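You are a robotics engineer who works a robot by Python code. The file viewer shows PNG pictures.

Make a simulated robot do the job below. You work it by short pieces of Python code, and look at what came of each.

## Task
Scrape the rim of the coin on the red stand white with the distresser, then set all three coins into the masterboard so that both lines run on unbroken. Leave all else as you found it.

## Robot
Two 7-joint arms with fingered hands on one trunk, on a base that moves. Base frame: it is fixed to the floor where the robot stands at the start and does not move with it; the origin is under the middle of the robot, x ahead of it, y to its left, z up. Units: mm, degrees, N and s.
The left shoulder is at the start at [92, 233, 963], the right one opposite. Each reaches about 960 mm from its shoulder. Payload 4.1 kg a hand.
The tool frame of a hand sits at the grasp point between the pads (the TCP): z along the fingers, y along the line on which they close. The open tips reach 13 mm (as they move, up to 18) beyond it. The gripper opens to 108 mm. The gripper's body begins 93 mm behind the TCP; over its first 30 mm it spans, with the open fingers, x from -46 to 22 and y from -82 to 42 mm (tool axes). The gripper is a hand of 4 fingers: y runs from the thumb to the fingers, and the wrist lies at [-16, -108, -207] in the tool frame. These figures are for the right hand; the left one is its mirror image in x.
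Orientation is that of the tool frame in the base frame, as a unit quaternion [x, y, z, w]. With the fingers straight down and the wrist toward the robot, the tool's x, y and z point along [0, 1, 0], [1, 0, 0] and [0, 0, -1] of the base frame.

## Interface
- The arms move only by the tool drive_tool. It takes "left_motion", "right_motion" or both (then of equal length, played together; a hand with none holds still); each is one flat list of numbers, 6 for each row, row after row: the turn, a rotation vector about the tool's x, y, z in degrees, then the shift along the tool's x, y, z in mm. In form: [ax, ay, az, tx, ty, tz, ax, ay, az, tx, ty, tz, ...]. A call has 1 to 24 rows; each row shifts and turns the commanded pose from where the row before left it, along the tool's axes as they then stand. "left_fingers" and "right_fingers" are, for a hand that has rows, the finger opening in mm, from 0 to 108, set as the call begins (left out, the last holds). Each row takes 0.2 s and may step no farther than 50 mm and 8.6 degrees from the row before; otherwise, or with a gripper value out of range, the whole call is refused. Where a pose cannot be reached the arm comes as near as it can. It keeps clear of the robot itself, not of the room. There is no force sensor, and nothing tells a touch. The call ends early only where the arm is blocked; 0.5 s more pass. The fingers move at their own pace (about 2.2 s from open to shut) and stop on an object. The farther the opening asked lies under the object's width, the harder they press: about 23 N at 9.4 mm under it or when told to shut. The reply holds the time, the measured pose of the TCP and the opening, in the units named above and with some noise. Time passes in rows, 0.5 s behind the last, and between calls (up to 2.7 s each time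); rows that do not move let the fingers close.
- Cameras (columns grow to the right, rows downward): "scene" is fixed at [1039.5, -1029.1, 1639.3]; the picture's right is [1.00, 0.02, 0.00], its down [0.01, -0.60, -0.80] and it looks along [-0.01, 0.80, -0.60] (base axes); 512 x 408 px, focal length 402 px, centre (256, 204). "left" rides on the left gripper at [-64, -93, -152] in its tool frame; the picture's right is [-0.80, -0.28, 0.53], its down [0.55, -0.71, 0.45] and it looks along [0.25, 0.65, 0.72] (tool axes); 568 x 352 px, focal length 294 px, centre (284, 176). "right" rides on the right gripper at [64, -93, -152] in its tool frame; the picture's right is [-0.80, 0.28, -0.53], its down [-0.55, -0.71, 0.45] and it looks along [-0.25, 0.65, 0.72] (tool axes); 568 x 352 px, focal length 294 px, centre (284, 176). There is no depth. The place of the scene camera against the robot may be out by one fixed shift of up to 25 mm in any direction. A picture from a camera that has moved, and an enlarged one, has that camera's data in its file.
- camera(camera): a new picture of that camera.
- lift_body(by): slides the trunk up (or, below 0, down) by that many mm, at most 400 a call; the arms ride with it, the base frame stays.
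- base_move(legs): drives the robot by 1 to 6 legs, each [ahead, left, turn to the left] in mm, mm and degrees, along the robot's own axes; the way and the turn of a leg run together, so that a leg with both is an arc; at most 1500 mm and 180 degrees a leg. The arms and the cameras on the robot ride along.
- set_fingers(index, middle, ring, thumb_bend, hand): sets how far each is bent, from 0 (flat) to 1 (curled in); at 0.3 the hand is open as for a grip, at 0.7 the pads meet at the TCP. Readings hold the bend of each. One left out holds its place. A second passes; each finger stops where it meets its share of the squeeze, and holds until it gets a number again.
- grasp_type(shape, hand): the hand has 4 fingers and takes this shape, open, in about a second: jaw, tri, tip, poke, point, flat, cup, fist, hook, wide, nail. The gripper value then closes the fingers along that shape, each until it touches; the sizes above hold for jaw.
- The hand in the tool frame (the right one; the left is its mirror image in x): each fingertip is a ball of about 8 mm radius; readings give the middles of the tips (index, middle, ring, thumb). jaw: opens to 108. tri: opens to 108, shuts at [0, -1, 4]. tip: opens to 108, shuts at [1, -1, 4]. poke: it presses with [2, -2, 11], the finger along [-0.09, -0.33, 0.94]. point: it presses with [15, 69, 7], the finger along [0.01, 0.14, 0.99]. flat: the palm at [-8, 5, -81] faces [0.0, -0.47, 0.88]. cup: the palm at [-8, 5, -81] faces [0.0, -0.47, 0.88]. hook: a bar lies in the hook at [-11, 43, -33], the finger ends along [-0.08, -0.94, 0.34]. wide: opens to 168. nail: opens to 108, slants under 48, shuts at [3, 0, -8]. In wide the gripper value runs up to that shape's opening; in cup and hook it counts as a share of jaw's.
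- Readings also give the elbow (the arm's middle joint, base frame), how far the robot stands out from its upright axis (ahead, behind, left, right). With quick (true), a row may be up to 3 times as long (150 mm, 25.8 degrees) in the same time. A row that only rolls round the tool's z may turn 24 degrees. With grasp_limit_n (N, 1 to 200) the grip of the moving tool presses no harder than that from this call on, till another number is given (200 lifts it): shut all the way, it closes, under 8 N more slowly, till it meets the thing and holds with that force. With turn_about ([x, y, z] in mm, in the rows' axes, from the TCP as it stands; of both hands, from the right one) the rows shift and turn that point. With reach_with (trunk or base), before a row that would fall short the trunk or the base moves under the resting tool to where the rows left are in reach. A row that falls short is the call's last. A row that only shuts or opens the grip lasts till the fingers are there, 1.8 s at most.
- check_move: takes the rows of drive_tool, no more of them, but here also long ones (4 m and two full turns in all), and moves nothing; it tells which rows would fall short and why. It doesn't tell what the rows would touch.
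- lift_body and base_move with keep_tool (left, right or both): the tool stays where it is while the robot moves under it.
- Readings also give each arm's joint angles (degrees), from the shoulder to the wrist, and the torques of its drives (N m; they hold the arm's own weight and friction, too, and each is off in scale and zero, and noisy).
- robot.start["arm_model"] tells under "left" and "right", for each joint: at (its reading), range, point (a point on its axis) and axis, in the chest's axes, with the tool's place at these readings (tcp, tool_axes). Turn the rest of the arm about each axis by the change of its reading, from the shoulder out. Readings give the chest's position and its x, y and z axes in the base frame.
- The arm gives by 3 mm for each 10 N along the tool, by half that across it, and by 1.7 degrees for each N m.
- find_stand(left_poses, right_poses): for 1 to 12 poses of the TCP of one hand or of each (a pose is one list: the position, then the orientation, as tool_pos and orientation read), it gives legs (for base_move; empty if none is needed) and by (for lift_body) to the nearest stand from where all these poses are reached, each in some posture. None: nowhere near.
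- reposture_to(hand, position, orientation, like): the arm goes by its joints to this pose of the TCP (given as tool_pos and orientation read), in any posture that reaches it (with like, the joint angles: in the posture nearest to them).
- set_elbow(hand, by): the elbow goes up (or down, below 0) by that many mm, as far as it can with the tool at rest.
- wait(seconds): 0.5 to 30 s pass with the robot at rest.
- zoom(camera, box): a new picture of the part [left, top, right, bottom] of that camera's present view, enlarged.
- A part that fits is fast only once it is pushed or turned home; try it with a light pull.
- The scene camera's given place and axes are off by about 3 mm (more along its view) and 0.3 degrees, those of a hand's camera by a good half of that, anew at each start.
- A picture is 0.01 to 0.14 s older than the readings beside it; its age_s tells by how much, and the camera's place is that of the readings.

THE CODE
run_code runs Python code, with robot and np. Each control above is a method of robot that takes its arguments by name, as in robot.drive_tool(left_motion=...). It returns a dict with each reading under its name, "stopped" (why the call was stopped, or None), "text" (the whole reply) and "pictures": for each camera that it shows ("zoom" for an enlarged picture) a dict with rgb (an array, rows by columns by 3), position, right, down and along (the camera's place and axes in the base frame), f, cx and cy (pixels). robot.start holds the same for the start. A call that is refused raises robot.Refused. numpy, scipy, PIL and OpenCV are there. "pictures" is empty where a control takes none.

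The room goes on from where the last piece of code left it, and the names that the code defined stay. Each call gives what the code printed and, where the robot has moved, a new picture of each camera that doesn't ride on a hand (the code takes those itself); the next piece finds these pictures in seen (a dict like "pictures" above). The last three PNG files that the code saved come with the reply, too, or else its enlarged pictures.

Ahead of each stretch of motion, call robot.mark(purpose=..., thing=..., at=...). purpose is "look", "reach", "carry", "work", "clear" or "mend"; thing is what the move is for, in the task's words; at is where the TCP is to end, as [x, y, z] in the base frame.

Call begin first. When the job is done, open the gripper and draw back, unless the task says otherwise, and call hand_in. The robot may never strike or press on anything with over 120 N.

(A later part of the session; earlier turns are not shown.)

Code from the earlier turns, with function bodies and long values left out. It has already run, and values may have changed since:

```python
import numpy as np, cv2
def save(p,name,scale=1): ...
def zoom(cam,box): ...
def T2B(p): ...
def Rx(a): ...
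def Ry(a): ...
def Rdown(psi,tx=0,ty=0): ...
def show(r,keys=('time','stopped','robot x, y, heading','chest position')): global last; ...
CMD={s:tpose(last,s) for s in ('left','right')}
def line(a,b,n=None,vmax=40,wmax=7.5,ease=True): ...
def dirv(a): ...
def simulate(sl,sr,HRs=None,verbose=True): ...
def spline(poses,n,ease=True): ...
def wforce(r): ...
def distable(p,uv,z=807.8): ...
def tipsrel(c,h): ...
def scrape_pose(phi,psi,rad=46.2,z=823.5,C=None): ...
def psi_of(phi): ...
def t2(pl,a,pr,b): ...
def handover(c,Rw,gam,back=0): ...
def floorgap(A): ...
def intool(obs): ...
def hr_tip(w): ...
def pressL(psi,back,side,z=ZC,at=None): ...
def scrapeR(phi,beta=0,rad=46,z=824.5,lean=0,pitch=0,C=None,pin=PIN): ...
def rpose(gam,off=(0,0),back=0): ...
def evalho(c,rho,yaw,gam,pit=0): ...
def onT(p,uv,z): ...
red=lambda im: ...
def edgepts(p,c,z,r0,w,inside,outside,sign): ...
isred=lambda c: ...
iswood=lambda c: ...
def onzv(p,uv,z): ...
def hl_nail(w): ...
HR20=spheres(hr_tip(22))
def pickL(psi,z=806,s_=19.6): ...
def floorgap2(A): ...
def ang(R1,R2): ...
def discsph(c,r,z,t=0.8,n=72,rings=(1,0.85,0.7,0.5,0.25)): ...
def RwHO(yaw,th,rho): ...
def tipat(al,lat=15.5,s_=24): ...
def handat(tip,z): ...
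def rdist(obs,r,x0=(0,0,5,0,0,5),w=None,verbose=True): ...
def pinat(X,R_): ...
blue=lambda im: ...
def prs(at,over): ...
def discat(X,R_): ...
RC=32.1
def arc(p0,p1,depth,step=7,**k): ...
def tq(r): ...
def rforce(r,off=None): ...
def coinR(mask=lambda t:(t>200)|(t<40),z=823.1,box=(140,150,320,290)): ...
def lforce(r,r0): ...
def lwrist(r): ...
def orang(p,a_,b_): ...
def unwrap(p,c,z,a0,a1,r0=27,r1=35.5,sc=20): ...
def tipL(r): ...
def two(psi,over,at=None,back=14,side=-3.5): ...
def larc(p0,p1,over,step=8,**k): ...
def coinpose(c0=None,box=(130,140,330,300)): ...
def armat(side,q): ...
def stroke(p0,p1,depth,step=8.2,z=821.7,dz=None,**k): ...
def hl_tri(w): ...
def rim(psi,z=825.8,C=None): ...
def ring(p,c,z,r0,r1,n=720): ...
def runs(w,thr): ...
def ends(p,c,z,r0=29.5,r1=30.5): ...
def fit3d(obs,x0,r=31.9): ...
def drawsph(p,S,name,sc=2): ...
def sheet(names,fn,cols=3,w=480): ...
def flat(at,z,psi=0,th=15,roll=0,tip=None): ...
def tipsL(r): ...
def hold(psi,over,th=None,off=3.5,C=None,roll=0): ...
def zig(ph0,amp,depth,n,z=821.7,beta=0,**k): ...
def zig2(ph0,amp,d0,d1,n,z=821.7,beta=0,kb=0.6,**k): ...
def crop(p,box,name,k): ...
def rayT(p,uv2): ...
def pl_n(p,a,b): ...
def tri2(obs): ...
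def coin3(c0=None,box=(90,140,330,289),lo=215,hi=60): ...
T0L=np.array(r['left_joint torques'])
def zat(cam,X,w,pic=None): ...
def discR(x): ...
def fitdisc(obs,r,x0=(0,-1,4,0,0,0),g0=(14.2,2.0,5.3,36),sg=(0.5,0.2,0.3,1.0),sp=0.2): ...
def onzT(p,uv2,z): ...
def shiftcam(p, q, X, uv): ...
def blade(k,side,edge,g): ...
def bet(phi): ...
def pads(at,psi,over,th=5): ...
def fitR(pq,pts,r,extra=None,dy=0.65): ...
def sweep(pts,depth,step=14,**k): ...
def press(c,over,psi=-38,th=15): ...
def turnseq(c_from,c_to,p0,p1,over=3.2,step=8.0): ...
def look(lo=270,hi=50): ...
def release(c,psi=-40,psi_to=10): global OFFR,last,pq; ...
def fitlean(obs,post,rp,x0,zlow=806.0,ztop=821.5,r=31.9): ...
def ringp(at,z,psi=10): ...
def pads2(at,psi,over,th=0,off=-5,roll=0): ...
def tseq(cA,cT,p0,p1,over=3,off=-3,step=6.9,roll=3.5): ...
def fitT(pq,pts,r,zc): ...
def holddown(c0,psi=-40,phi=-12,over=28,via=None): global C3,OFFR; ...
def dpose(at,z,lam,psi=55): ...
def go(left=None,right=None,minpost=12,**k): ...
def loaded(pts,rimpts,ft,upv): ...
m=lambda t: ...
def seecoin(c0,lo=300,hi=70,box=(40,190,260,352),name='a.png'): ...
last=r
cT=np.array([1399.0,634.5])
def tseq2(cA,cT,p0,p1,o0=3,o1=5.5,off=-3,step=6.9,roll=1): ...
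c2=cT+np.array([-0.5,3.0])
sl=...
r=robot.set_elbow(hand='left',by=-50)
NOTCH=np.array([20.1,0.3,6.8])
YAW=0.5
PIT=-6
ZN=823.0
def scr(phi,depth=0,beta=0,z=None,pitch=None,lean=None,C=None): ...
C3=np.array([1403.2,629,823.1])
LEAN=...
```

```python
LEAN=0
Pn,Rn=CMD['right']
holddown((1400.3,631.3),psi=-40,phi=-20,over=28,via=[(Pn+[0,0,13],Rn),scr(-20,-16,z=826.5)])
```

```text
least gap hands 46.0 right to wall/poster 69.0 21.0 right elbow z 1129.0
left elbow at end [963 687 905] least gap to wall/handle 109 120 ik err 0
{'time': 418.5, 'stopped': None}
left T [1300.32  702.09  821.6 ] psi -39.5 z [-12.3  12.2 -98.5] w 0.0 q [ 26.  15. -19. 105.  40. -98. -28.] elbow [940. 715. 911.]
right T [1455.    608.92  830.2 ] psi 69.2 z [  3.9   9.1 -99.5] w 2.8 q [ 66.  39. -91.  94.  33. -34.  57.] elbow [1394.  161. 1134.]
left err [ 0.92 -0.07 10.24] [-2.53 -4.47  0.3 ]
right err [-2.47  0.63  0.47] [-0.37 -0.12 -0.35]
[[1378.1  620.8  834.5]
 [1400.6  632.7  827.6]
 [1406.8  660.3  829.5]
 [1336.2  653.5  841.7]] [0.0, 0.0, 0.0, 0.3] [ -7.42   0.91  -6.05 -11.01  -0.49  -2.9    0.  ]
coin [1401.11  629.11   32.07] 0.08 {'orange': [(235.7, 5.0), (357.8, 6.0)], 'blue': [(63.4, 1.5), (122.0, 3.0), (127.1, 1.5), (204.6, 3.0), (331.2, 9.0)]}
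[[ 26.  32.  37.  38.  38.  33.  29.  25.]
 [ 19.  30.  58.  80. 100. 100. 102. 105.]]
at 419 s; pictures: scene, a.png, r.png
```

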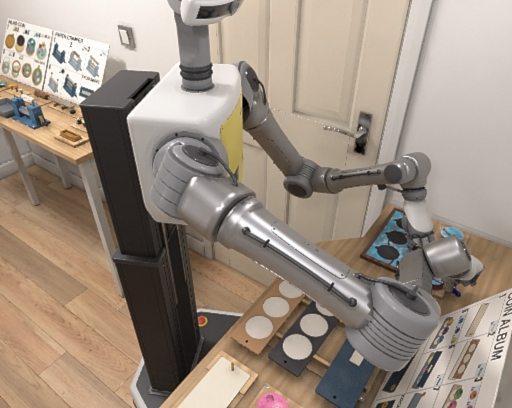

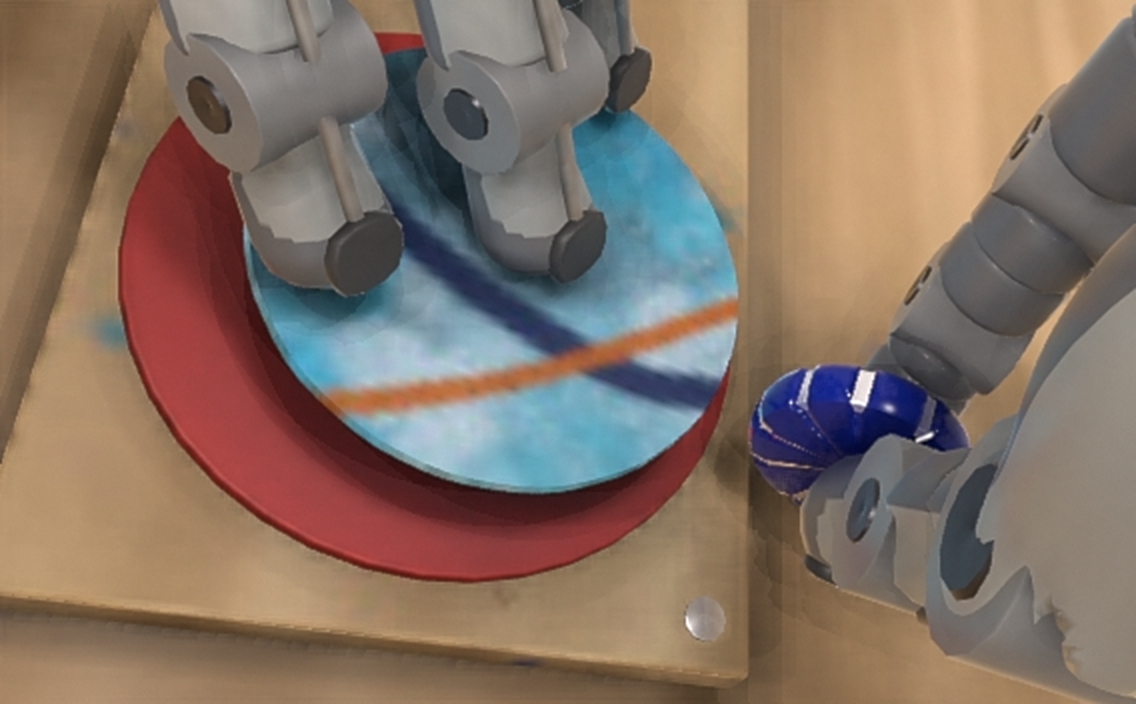

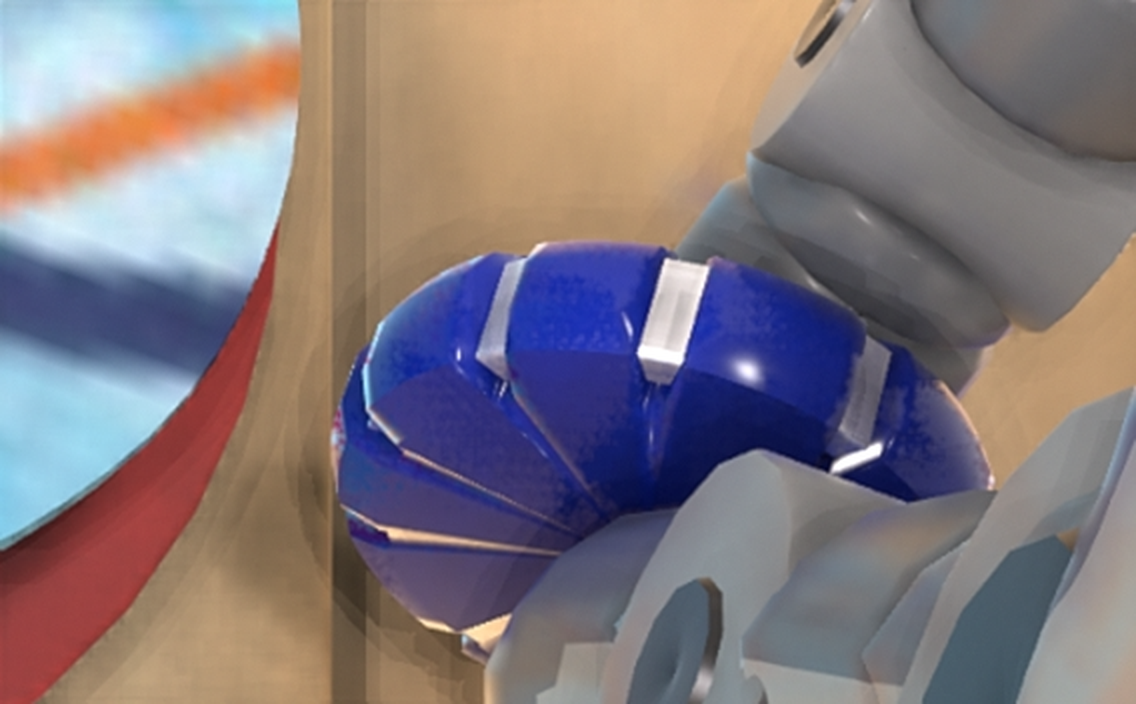

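```python
robot.mark(purpose='work',thing='rim of the coin on the red stand',at=list(T2B(scr(-99,4)[0])))
r=go(right=line(CMD['right'],scr(-20,3.0),n=3)); c=look(lo=240,hi=45)
```

```text
least gap hands 43.0 right to wall/poster 112.0 35.0 right elbow z 1130.0
{'time': 419.6, 'stopped': None}
left T [1302.65  700.29  822.8 ] psi -39.6 z [-12.   12.5 -98.5] w 0.0 q [ 26.  15. -19. 105.  40. -98. -28.] elbow [944. 714. 909.]
right T [1448.41  610.57  827.9 ] psi 68.9 z [  3.9   9.3 -99.5] w 2.8 q [ 66.  39. -90.  95.  32. -35.  58.] elbow [1392.  160. 1133.]
right err [ 1.48 -0.61 -1.83] [-0.25 -0.1  -0.65]
[1402.3  631.5  827.5] [[1.9, 8.2, 3.3], [0.5, -10.1, 3.1]] F [-3.7  0.2]
coin [1399.84  631.14   32.18] 0.07 {'orange': [(236.0, 5.5), (357.5, 5.5)], 'blue': [(203.7, 3.0), (331.1, 10.0)]}
notch [1430.04  618.73  821.1 ] 32.6 phi -22.3
at 420 s; pictures: scene, a.png, r.png
```

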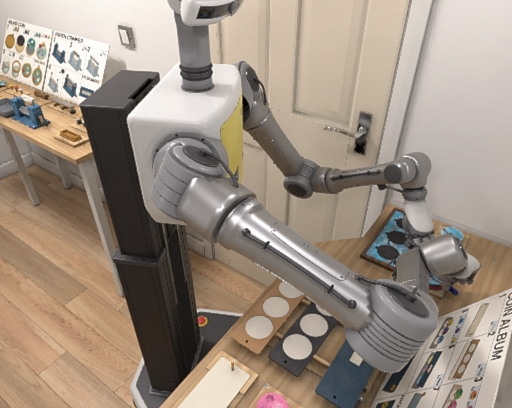

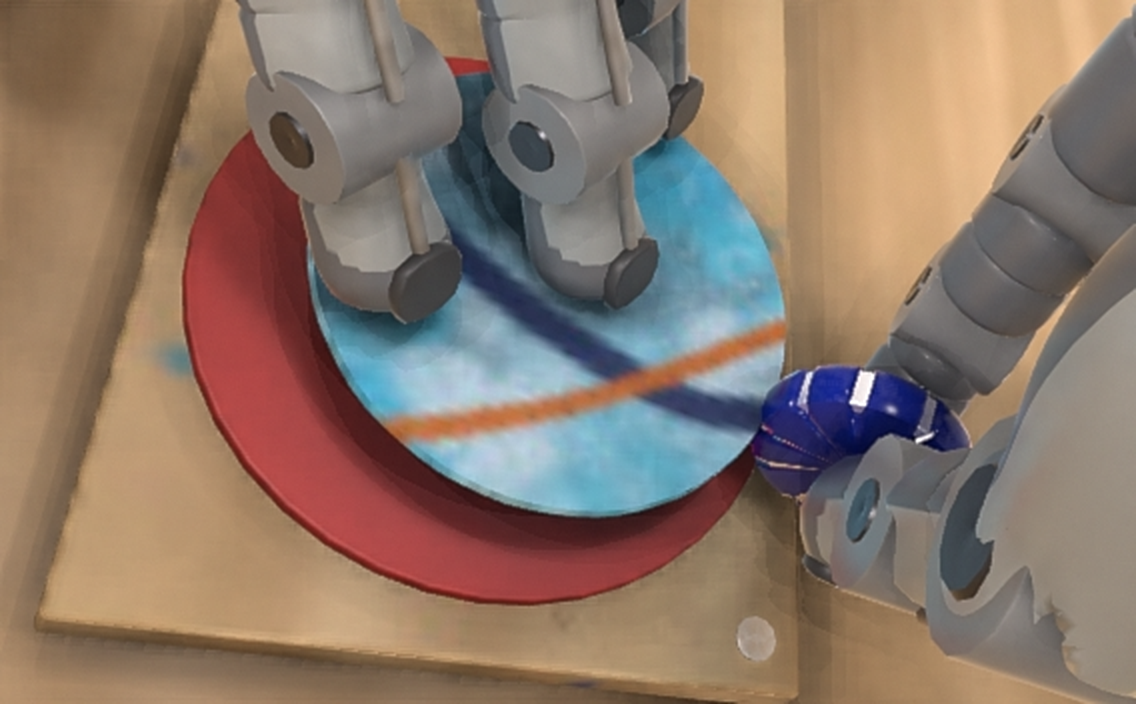

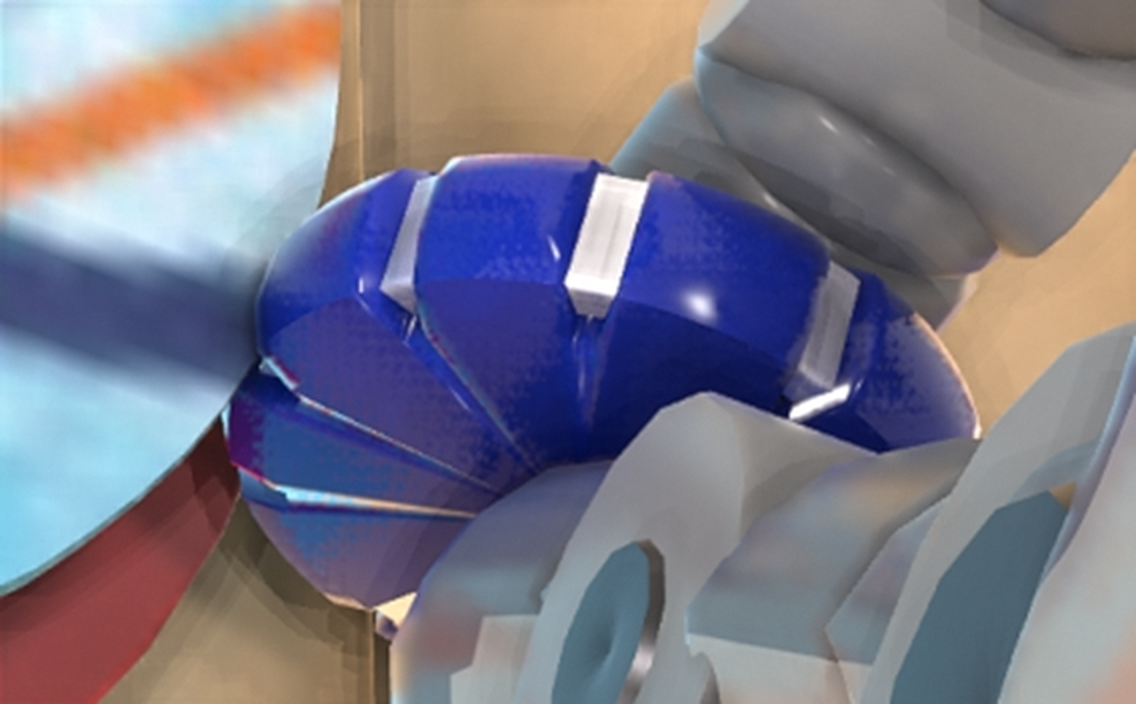

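```python
C3=np.array([1400.5,630.2,823.1])
r=go(right=sweep([-20,8,-99,8,-60],4.6,step=14),quick=True); c=look(lo=255,hi=60)
```

```text
least gap hands 20.0 right to wall/poster 83.0 17.0 right elbow z 988.0
{'time': 424.9, 'stopped': None}
left T [1300.87  700.41  824.6 ] psi -39.7 z [-11.   11.8 -98.7] w 0.0 q [ 26.  15. -18. 105.  41. -97. -28.] elbow [944. 718. 911.]
right T [1422.39  586.99  829.7 ] psi 29.7 z [  8.9   4.7 -99.5] w 2.0 q [ 54.  31. -78. 102.  15. -77.  88.] elbow [1355.  170. 1048.]
right err [-0.88 -1.41 -0.03] [-0.26  0.12  0.2 ]
[1398.3  634.9  827. ] [[1.4, 8.1, 4.6], [0.8, -8.4, 2.7]] F [-3.4  2.6]
coin [1397.76  633.61   32.1 ] 0.05 {'orange': [(242.5, 5.5), (1.8, 6.0)], 'blue': [(169.8, 7.5), (189.0, 14.5), (335.1, 8.5)]}
notch [1413.29  604.91  822.91] 32.6 phi -61.6
at 425 s; pictures: scene, a.png, r.png
```

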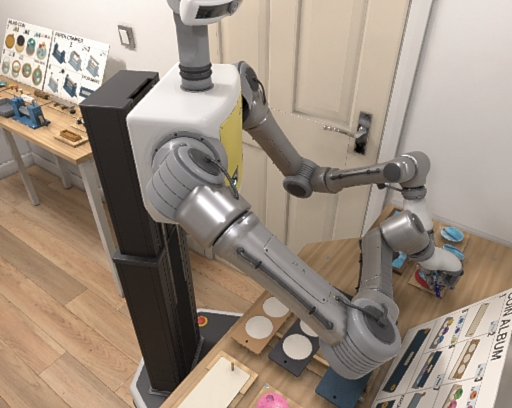

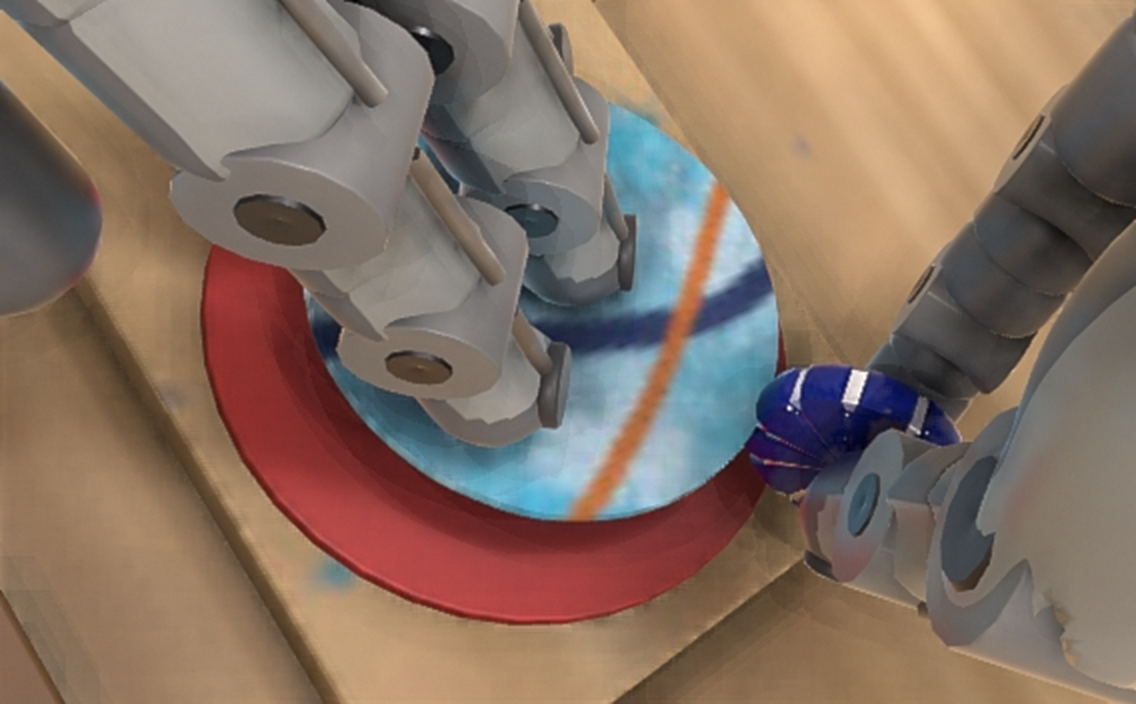

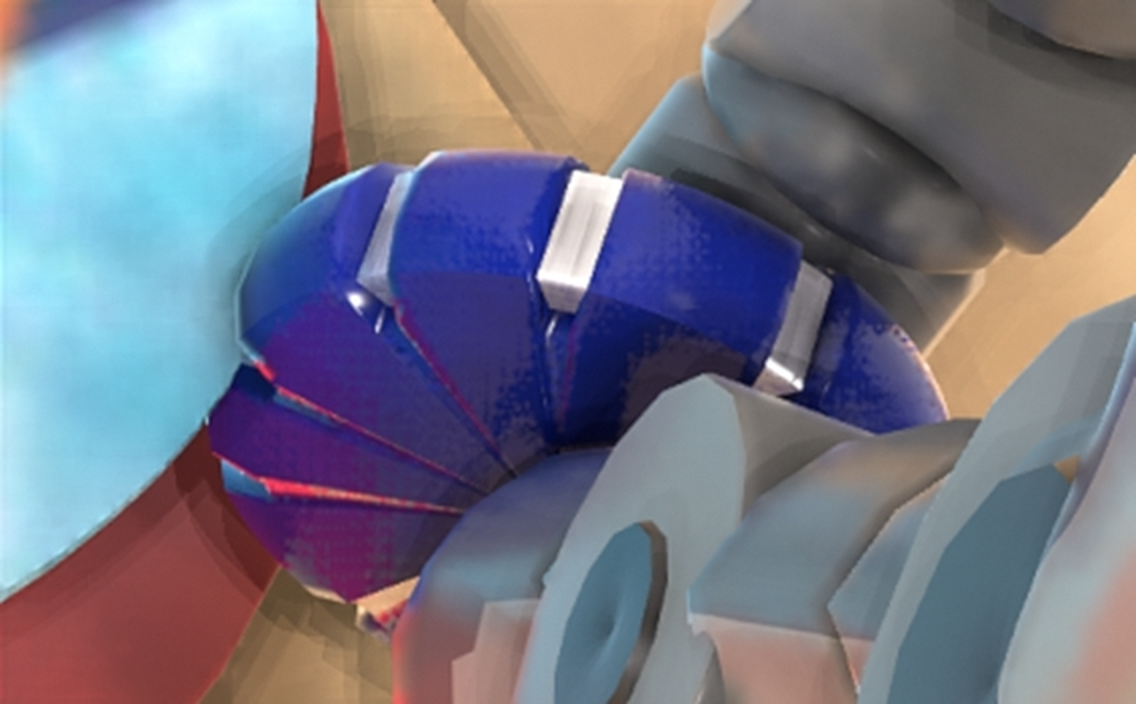

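```python
C3=np.array([1397.8,633.6,823.1])
c0h=(1400.3,631.3)
sl=line(CMD['left'],press((c0h[0]+3,c0h[1]-2.5),38,-40),n=3)
sr=[scr(-60,3),scr(-60,4),scr(-60,6)]+sweep([-60,-25,-60,-25,-45],8.5,step=12)
r=go(left=sl,right=sr,quick=True); print(np.array(r['left_joint torques'])-T0L); c=look(lo=250,hi=55)
```

```text
least gap hands 34.0 right to wall/poster 129.0 61.0 right elbow z 1044.0
left elbow at end [952 716 913] least gap to wall/handle 109 106 ik err 0
{'time': 428.3, 'stopped': None}
left T [1303.28  699.03  820.4 ] psi -39.6 z [ -7.5  10.2 -99.2] w 0.0 q [ 25.  15. -18. 105.  41. -95. -30.] elbow [935. 715. 905.]
right T [1428.17  601.88  832.2 ] psi 44.7 z [  7.5   6.9 -99.5] w 2.3 q [ 56.  34. -80. 100.  18. -62.  77.] elbow [1368.  165. 1068.]
left err [ 2.58 -1.94 19.04] [-3.73 -7.24  0.06]
right err [0.31 0.01 2.47] [-0.25 -0.02  0.14]
[-11.34   0.36  -9.58 -18.04  -0.64  -4.12   0.1 ]
[1399.3  633.3  829.1] [[1.4, 8.1, 4.6], [0.7, -6.8, 2.1]] F [-4.9  3.2]
coin [1398.01  632.47   32.32] 0.03 {'orange': [(242.4, 5.5), (1.5, 5.5)], 'blue': [(107.3, 8.0), (190.4, 14.0), (309.1, 9.5), (334.9, 12.5)]}
notch [1414.77  616.86  825.4 ] 22.9 phi -43.0
at 428 s; pictures: scene, a.png, r.png
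```

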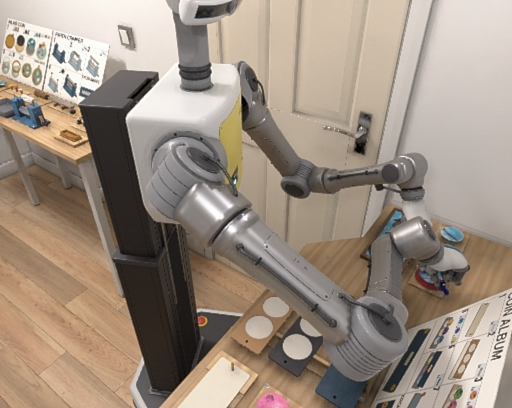

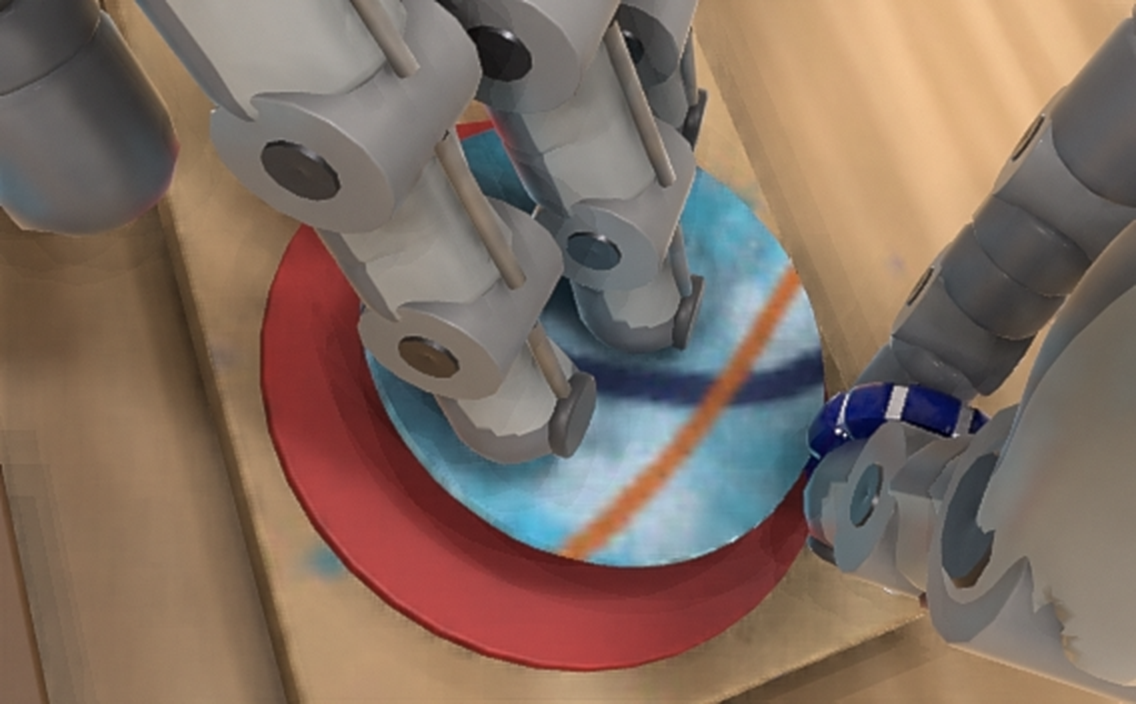

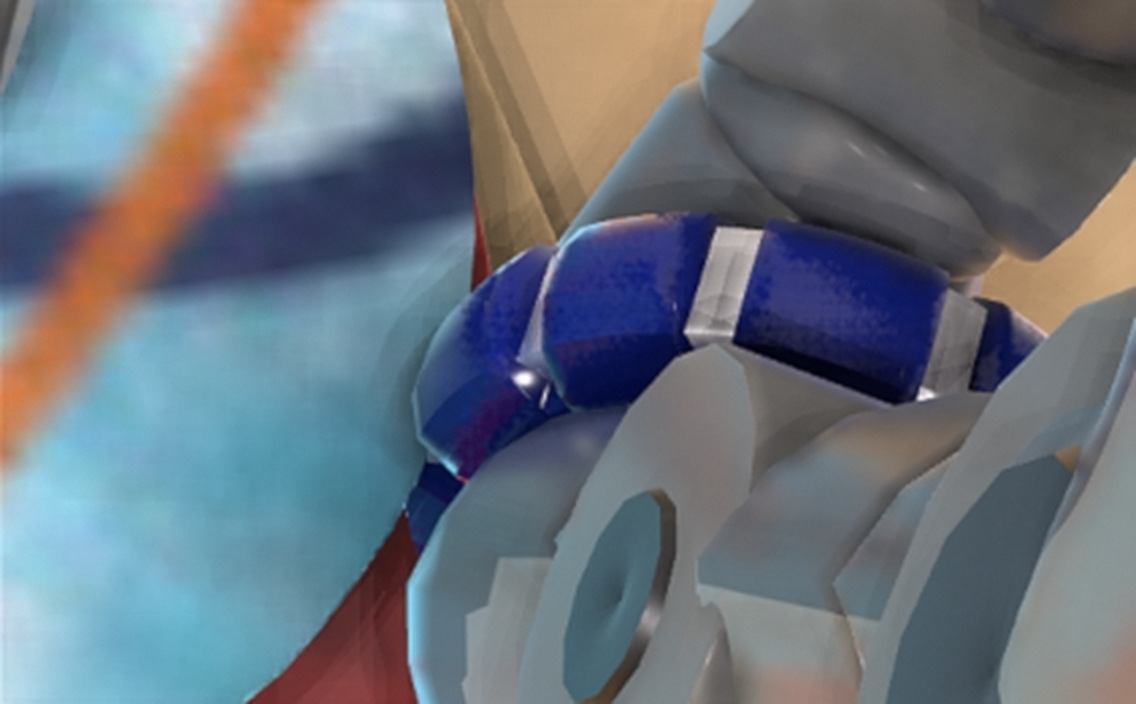

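```python
robot.mark(purpose='mend',thing='distresser',at=list(T2B([1478,655,835])))
ch=(c0h[0]+3,c0h[1]-2.5)
sr=[scr(-45,6,z=825),scr(-45,2,z=826),scr(-45,-3,z=826.5),scr(-45,-9,z=828)]
Rg=Rdown(55)@Ry(6)@Rx(-6); Pg=np.array([1482.,655,836])
sr+=spline([sr[-1],(np.array([1462,600,838.]),Rdown(48)@Rx(-6)),(Pg,Rg)],8)
sl=[press(ch,o_,-40) for o_ in [38,38,36,33,29,25,21,17,13,10,7,4]]
r=go(left=sl,right=sr); print(tipsL(r),r['left_bend'],r['right_fingertips'])
pq=zoom('right',[250,205,330,255]); save(pq,'r.png',2)
c=seecoin((1400,631),lo=310,hi=50)
```

```text
least gap hands 43.0 right to wall/poster 77.0 46.0 right elbow z 1066.0
left elbow at end [968 719 922] least gap to wall/handle 110 104 ik err 0
{'time': 431.9, 'stopped': None}
left T [1306.51  695.91  839.5 ] psi -39.6 z [-18.1  16.  -97. ] w 0.0 q [  29.   15.  -20.  104.   40. -102.  -25.] elbow [961. 719. 921.]
right T [1479.49  654.5   836.3 ] psi 54.2 z [ -2.5  14.4 -98.9] w 2.3 q [ 62.  31. -80.  86.  34. -42.  62.] elbow [1375.  194. 1092.]
left err [ 0.03 -0.63  4.14] [-0.32 -1.07  0.31]
right err [-2.51 -0.5   0.3 ] [-0.09 -0.   -0.18]
[[1381.5  617.9  840. ]
 [1399.7  634.8  828.8]
 [1411.8  653.5  839.4]
 [1343.4  646.7  855.5]] [0.0, 0.03, 0.01, 0.3] [[1.4, 8.1, 4.6], [-8.8, -2.7, -63.1], [-27.2, -4.2, -70.9], [0.7, -6.8, 2.1]]
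[1384.15  631.45   32.59] 0.95 29 {'orange': [(110.9, 8.0), (350.0, 6.5)], 'blue': [(340.4, 7.5)]}
at 432 s; pictures: scene, r.png, a.png
```

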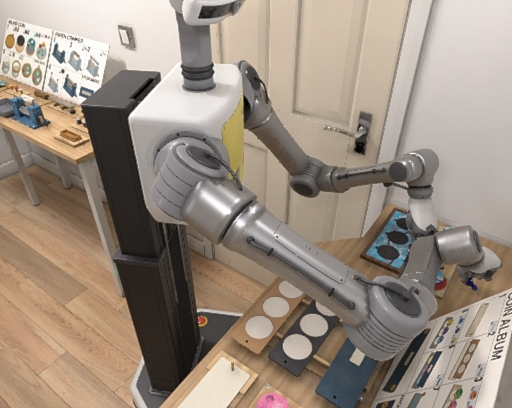

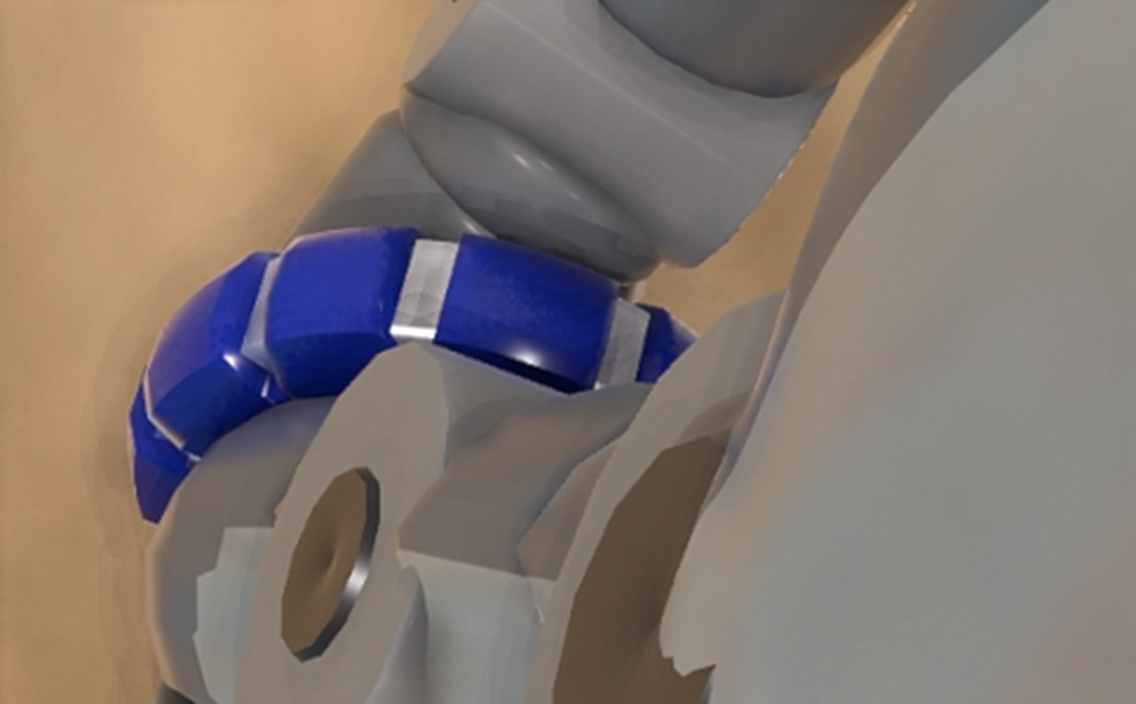

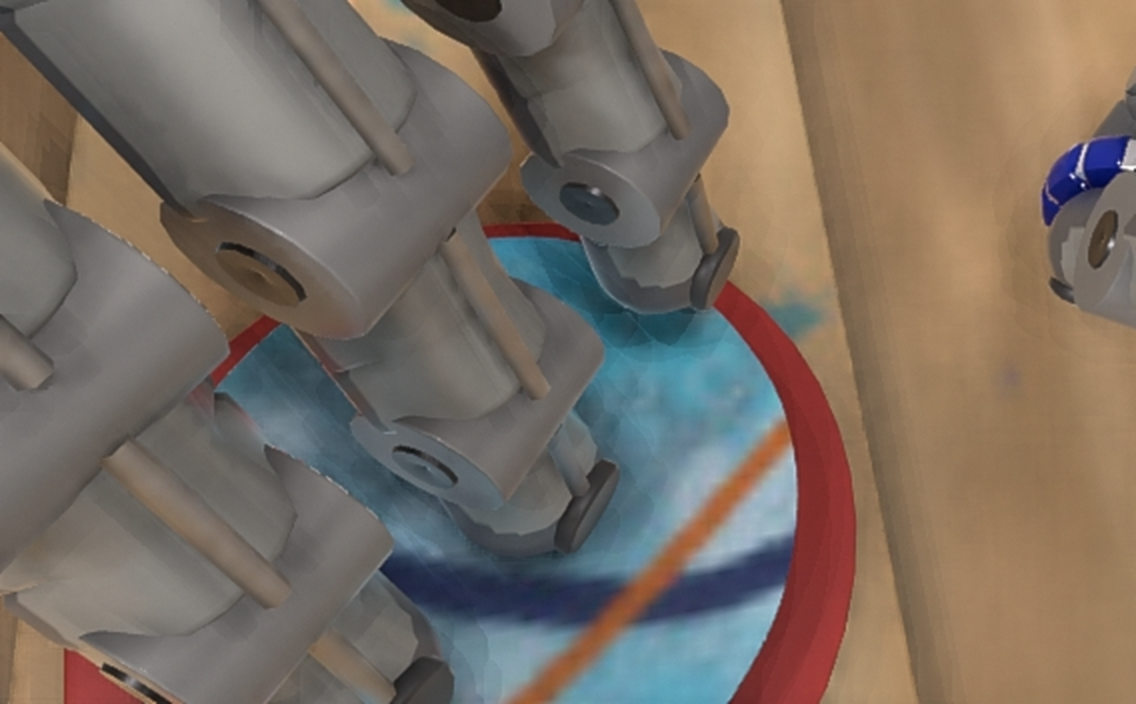

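```python
c=seecoin((1396,636),lo=310,hi=40)
pts=[(2,1,1,(416,240)),(2,1,-1,(460,242)),(2,-1,1,(390,326)),(2,-1,-1,(436,329)),(3,1,1,(270,260)),(3,-1,1,(241,350)),(1,1,1,(618,298)),(1,1,-1,(648,311)),(4,-1,1,(146,410))]
nt,Rd=fitR(pq,pts,last)
```

```text
[1397.48  634.55   31.1 ] 0.06 30 {'orange': [(3.8, 5.5)], 'blue': [(72.1, 2.5), (336.2, 9.0)]}
centre [-3.8  1.9  3.5] tilts [ 4.  -0.8 -1. ] notch [9.2 1.4 8. ] normal [ 0.95 -0.04  0.32] axis [0.01 1.   0.07] res 4.5
at 432 s; pictures: a.png
```

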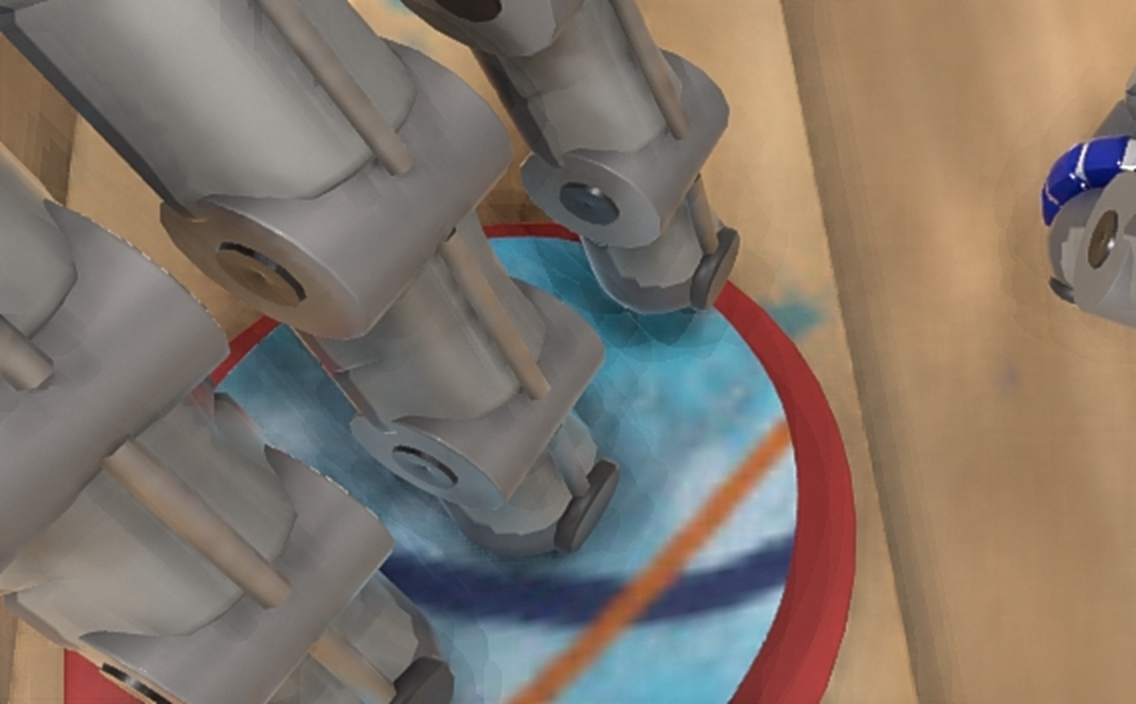

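```python
Rg=Rdown(57)@Ry(12)@Rx(-4); cen=np.array([-3.8,1.9,3.5]); at=np.array([1480.,664,815.4]); Pg=at-Rg@cen; print(Pg)
robot.mark(purpose='mend',thing='distresser',at=list(T2B(Pg)))
sr=line(CMD['right'],(Pg+[0,0,3],Rg),n=5)+[(Pg+[0,0,1.5],Rg),(Pg,Rg),(Pg,Rg)]
sl=[press(ch,o_,-40) for o_ in [3,2,1,0,-1,-2,-3,-4]]
r=go(left=sl,right=sr); print(tipsL(r),r['left_bend'],r['right_fingertips'])
pq=zoom('right',[250,205,330,255]); save(pq,'r.png',2)
c=seecoin((1397.5,634.5),lo=310,hi=40)
p2=zat('scene',at,85); save(p2,'c.png',2)
```

```text
[1476.3   663.85  819.48]
least gap hands 34.0 right to wall/poster 73.0 28.0 right elbow z 1095.0
left elbow at end [971 720 924] least gap to wall/handle 114 102 ik err 0
{'time': 434.0, 'stopped': None}
left T [1305.72  695.48  845.4 ] psi -39.6 z [-20.   16.6 -96.6] w 0.0 q [  30.   15.  -21.  105.   40. -104.  -24.] elbow [967. 719. 924.]
right T [1476.79  664.78  820.1 ] psi 55.8 z [-13.6  16.8 -97.6] w 2.3 q [ 63.  30. -81.  81.  45. -35.  56.] elbow [1375.  204. 1099.]
left err [-1.45 -0.54  2.04] [0.06 0.05 0.38]
right err [0.49 0.93 0.62] [-0.24  0.07 -0.33]
[[1380.8  617.6  843.9]
 [1401.4  630.8  835.6]
 [1411.   653.2  843. ]
 [1343.   646.2  860.4]] [0.0, 0.0, 0.01, 0.3] [[1.4, 8.1, 4.6], [-8.8, -2.7, -63.1], [-27.2, -4.2, -70.9], [1.0, -7.8, 1.8]]
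[1423.96  632.42   24.09] 0.7 28 {'orange': [(61.8, 15.5), (81.8, 14.5)], 'blue': [(123.4, 5.0), (198.1, 12.0)]}
at 434 s; pictures: scene, r.png, a.png, c.png
```

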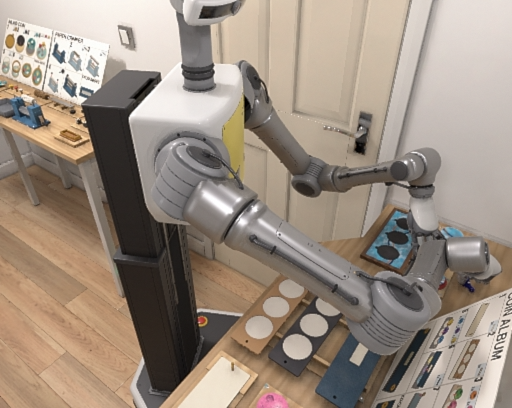

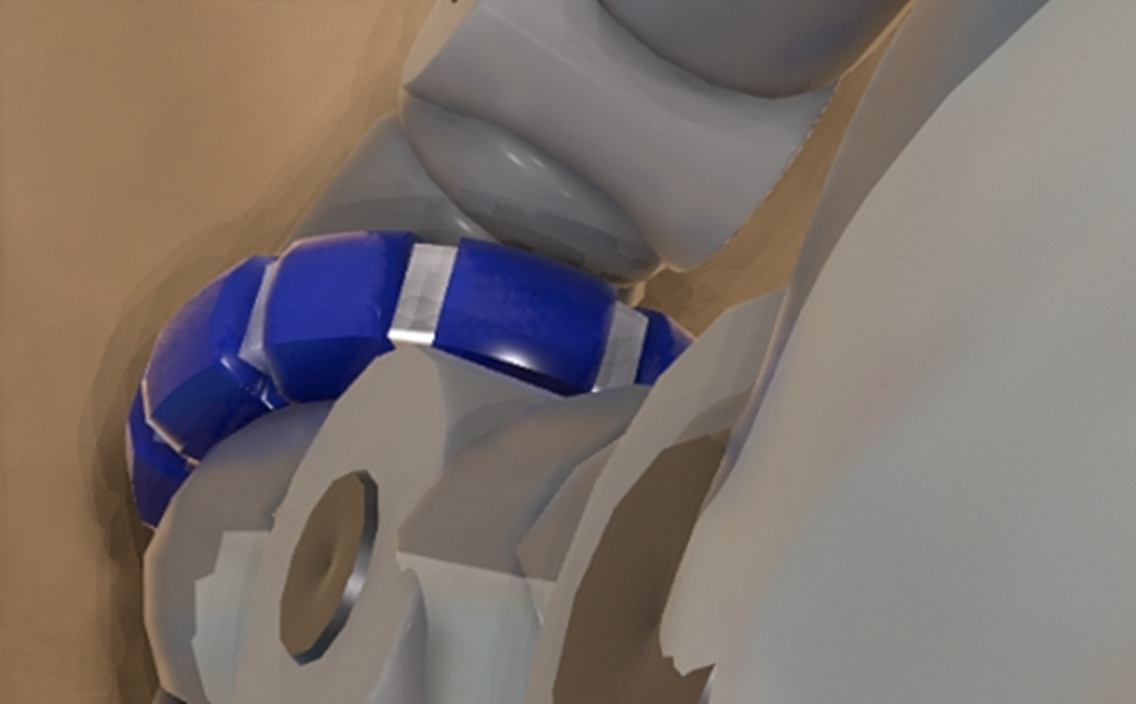

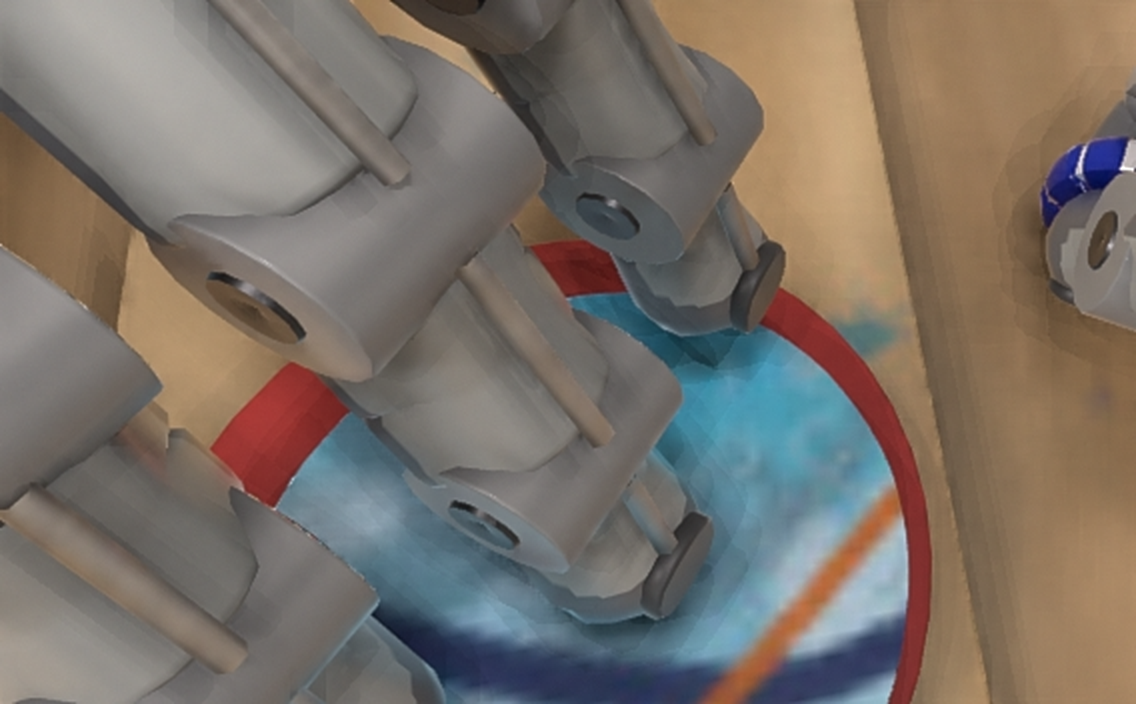

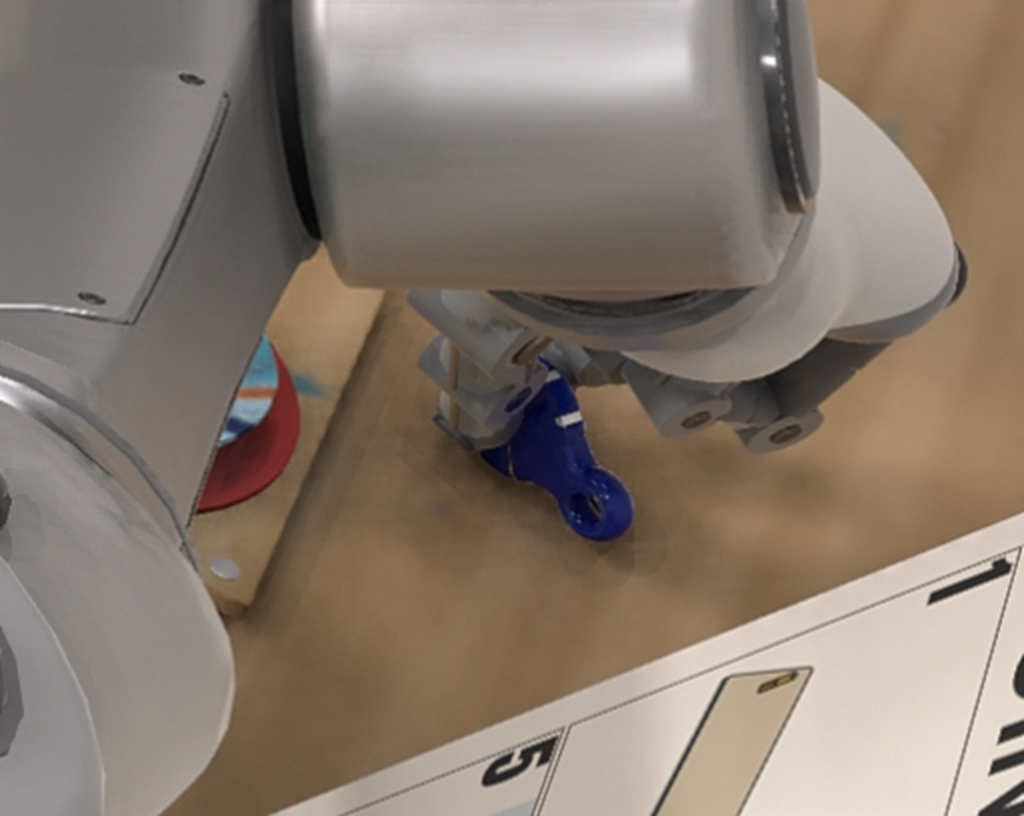

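```python
c=seecoin((1400.5,631),lo=325,hi=50); cA=c[:2].copy()
Rg2=Rdown(57)@Ry(10)@Rx(-5); at2=at+1.5*dirv(-33); at2[2]=815.2; Pg2=at2-Rg2@np.array([5.3,1.2,3.8]); print(Pg2)
sr=[(Pg,Rg)]*3+line((Pg,Rg),(Pg2,Rg2),n=5)
sl=[press(ch,-8,-40)]+line(press(ch,-8,-40),pads2(cA,2,-9,off=-3,roll=1),n=7)
r=go(left=sl,right=sr,rf=10); print(r['right_fingertips'])
pq=zoom('right',[240,200,320,250]); save(pq,'r.png',2)
p2=zat('scene',at,85); save(p2,'c.png',2)
```

```text
[1402.77  629.33   31.08] 0.05 27 {'orange': [(3.5, 5.5)], 'blue': [(53.6, 1.5), (83.8, 8.5), (336.0, 10.0)]}
[1485.34  658.71  817.9 ]
least gap hands 22.0 right to wall/poster 67.0 25.0 right elbow z 1093.0
left elbow at end [906 595 862] least gap to wall/handle 115 101 ik err 0
{'time': 436.6, 'stopped': None}
left T [1305.97  614.6   825.4 ] psi 2.1 z [  -0.2    1.9 -100. ] w 0.0 q [ 17.  12. -36. 116.   7. -87.  22.] elbow [899. 668. 876.]
right T [1485.95  660.28  817.1 ] psi 56.0 z [ -9.9  16.4 -98.1] w 11.0 q [ 62.  30. -81.  81.  42. -35.  56.] elbow [1377.  202. 1091.]
left err [-0.03 -0.6   1.49] [0.08 0.06 0.14]
right err [ 0.61  1.57 -0.8 ] [-0.18  0.09 -0.1 ]
[[0.7, 13.3, 3.6], [-9.8, -4.3, -51.0], [-26.6, -8.1, -59.4], [0.6, -12.8, 2.7]]
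at 437 s; pictures: scene, a.png, r.png, c.png
```

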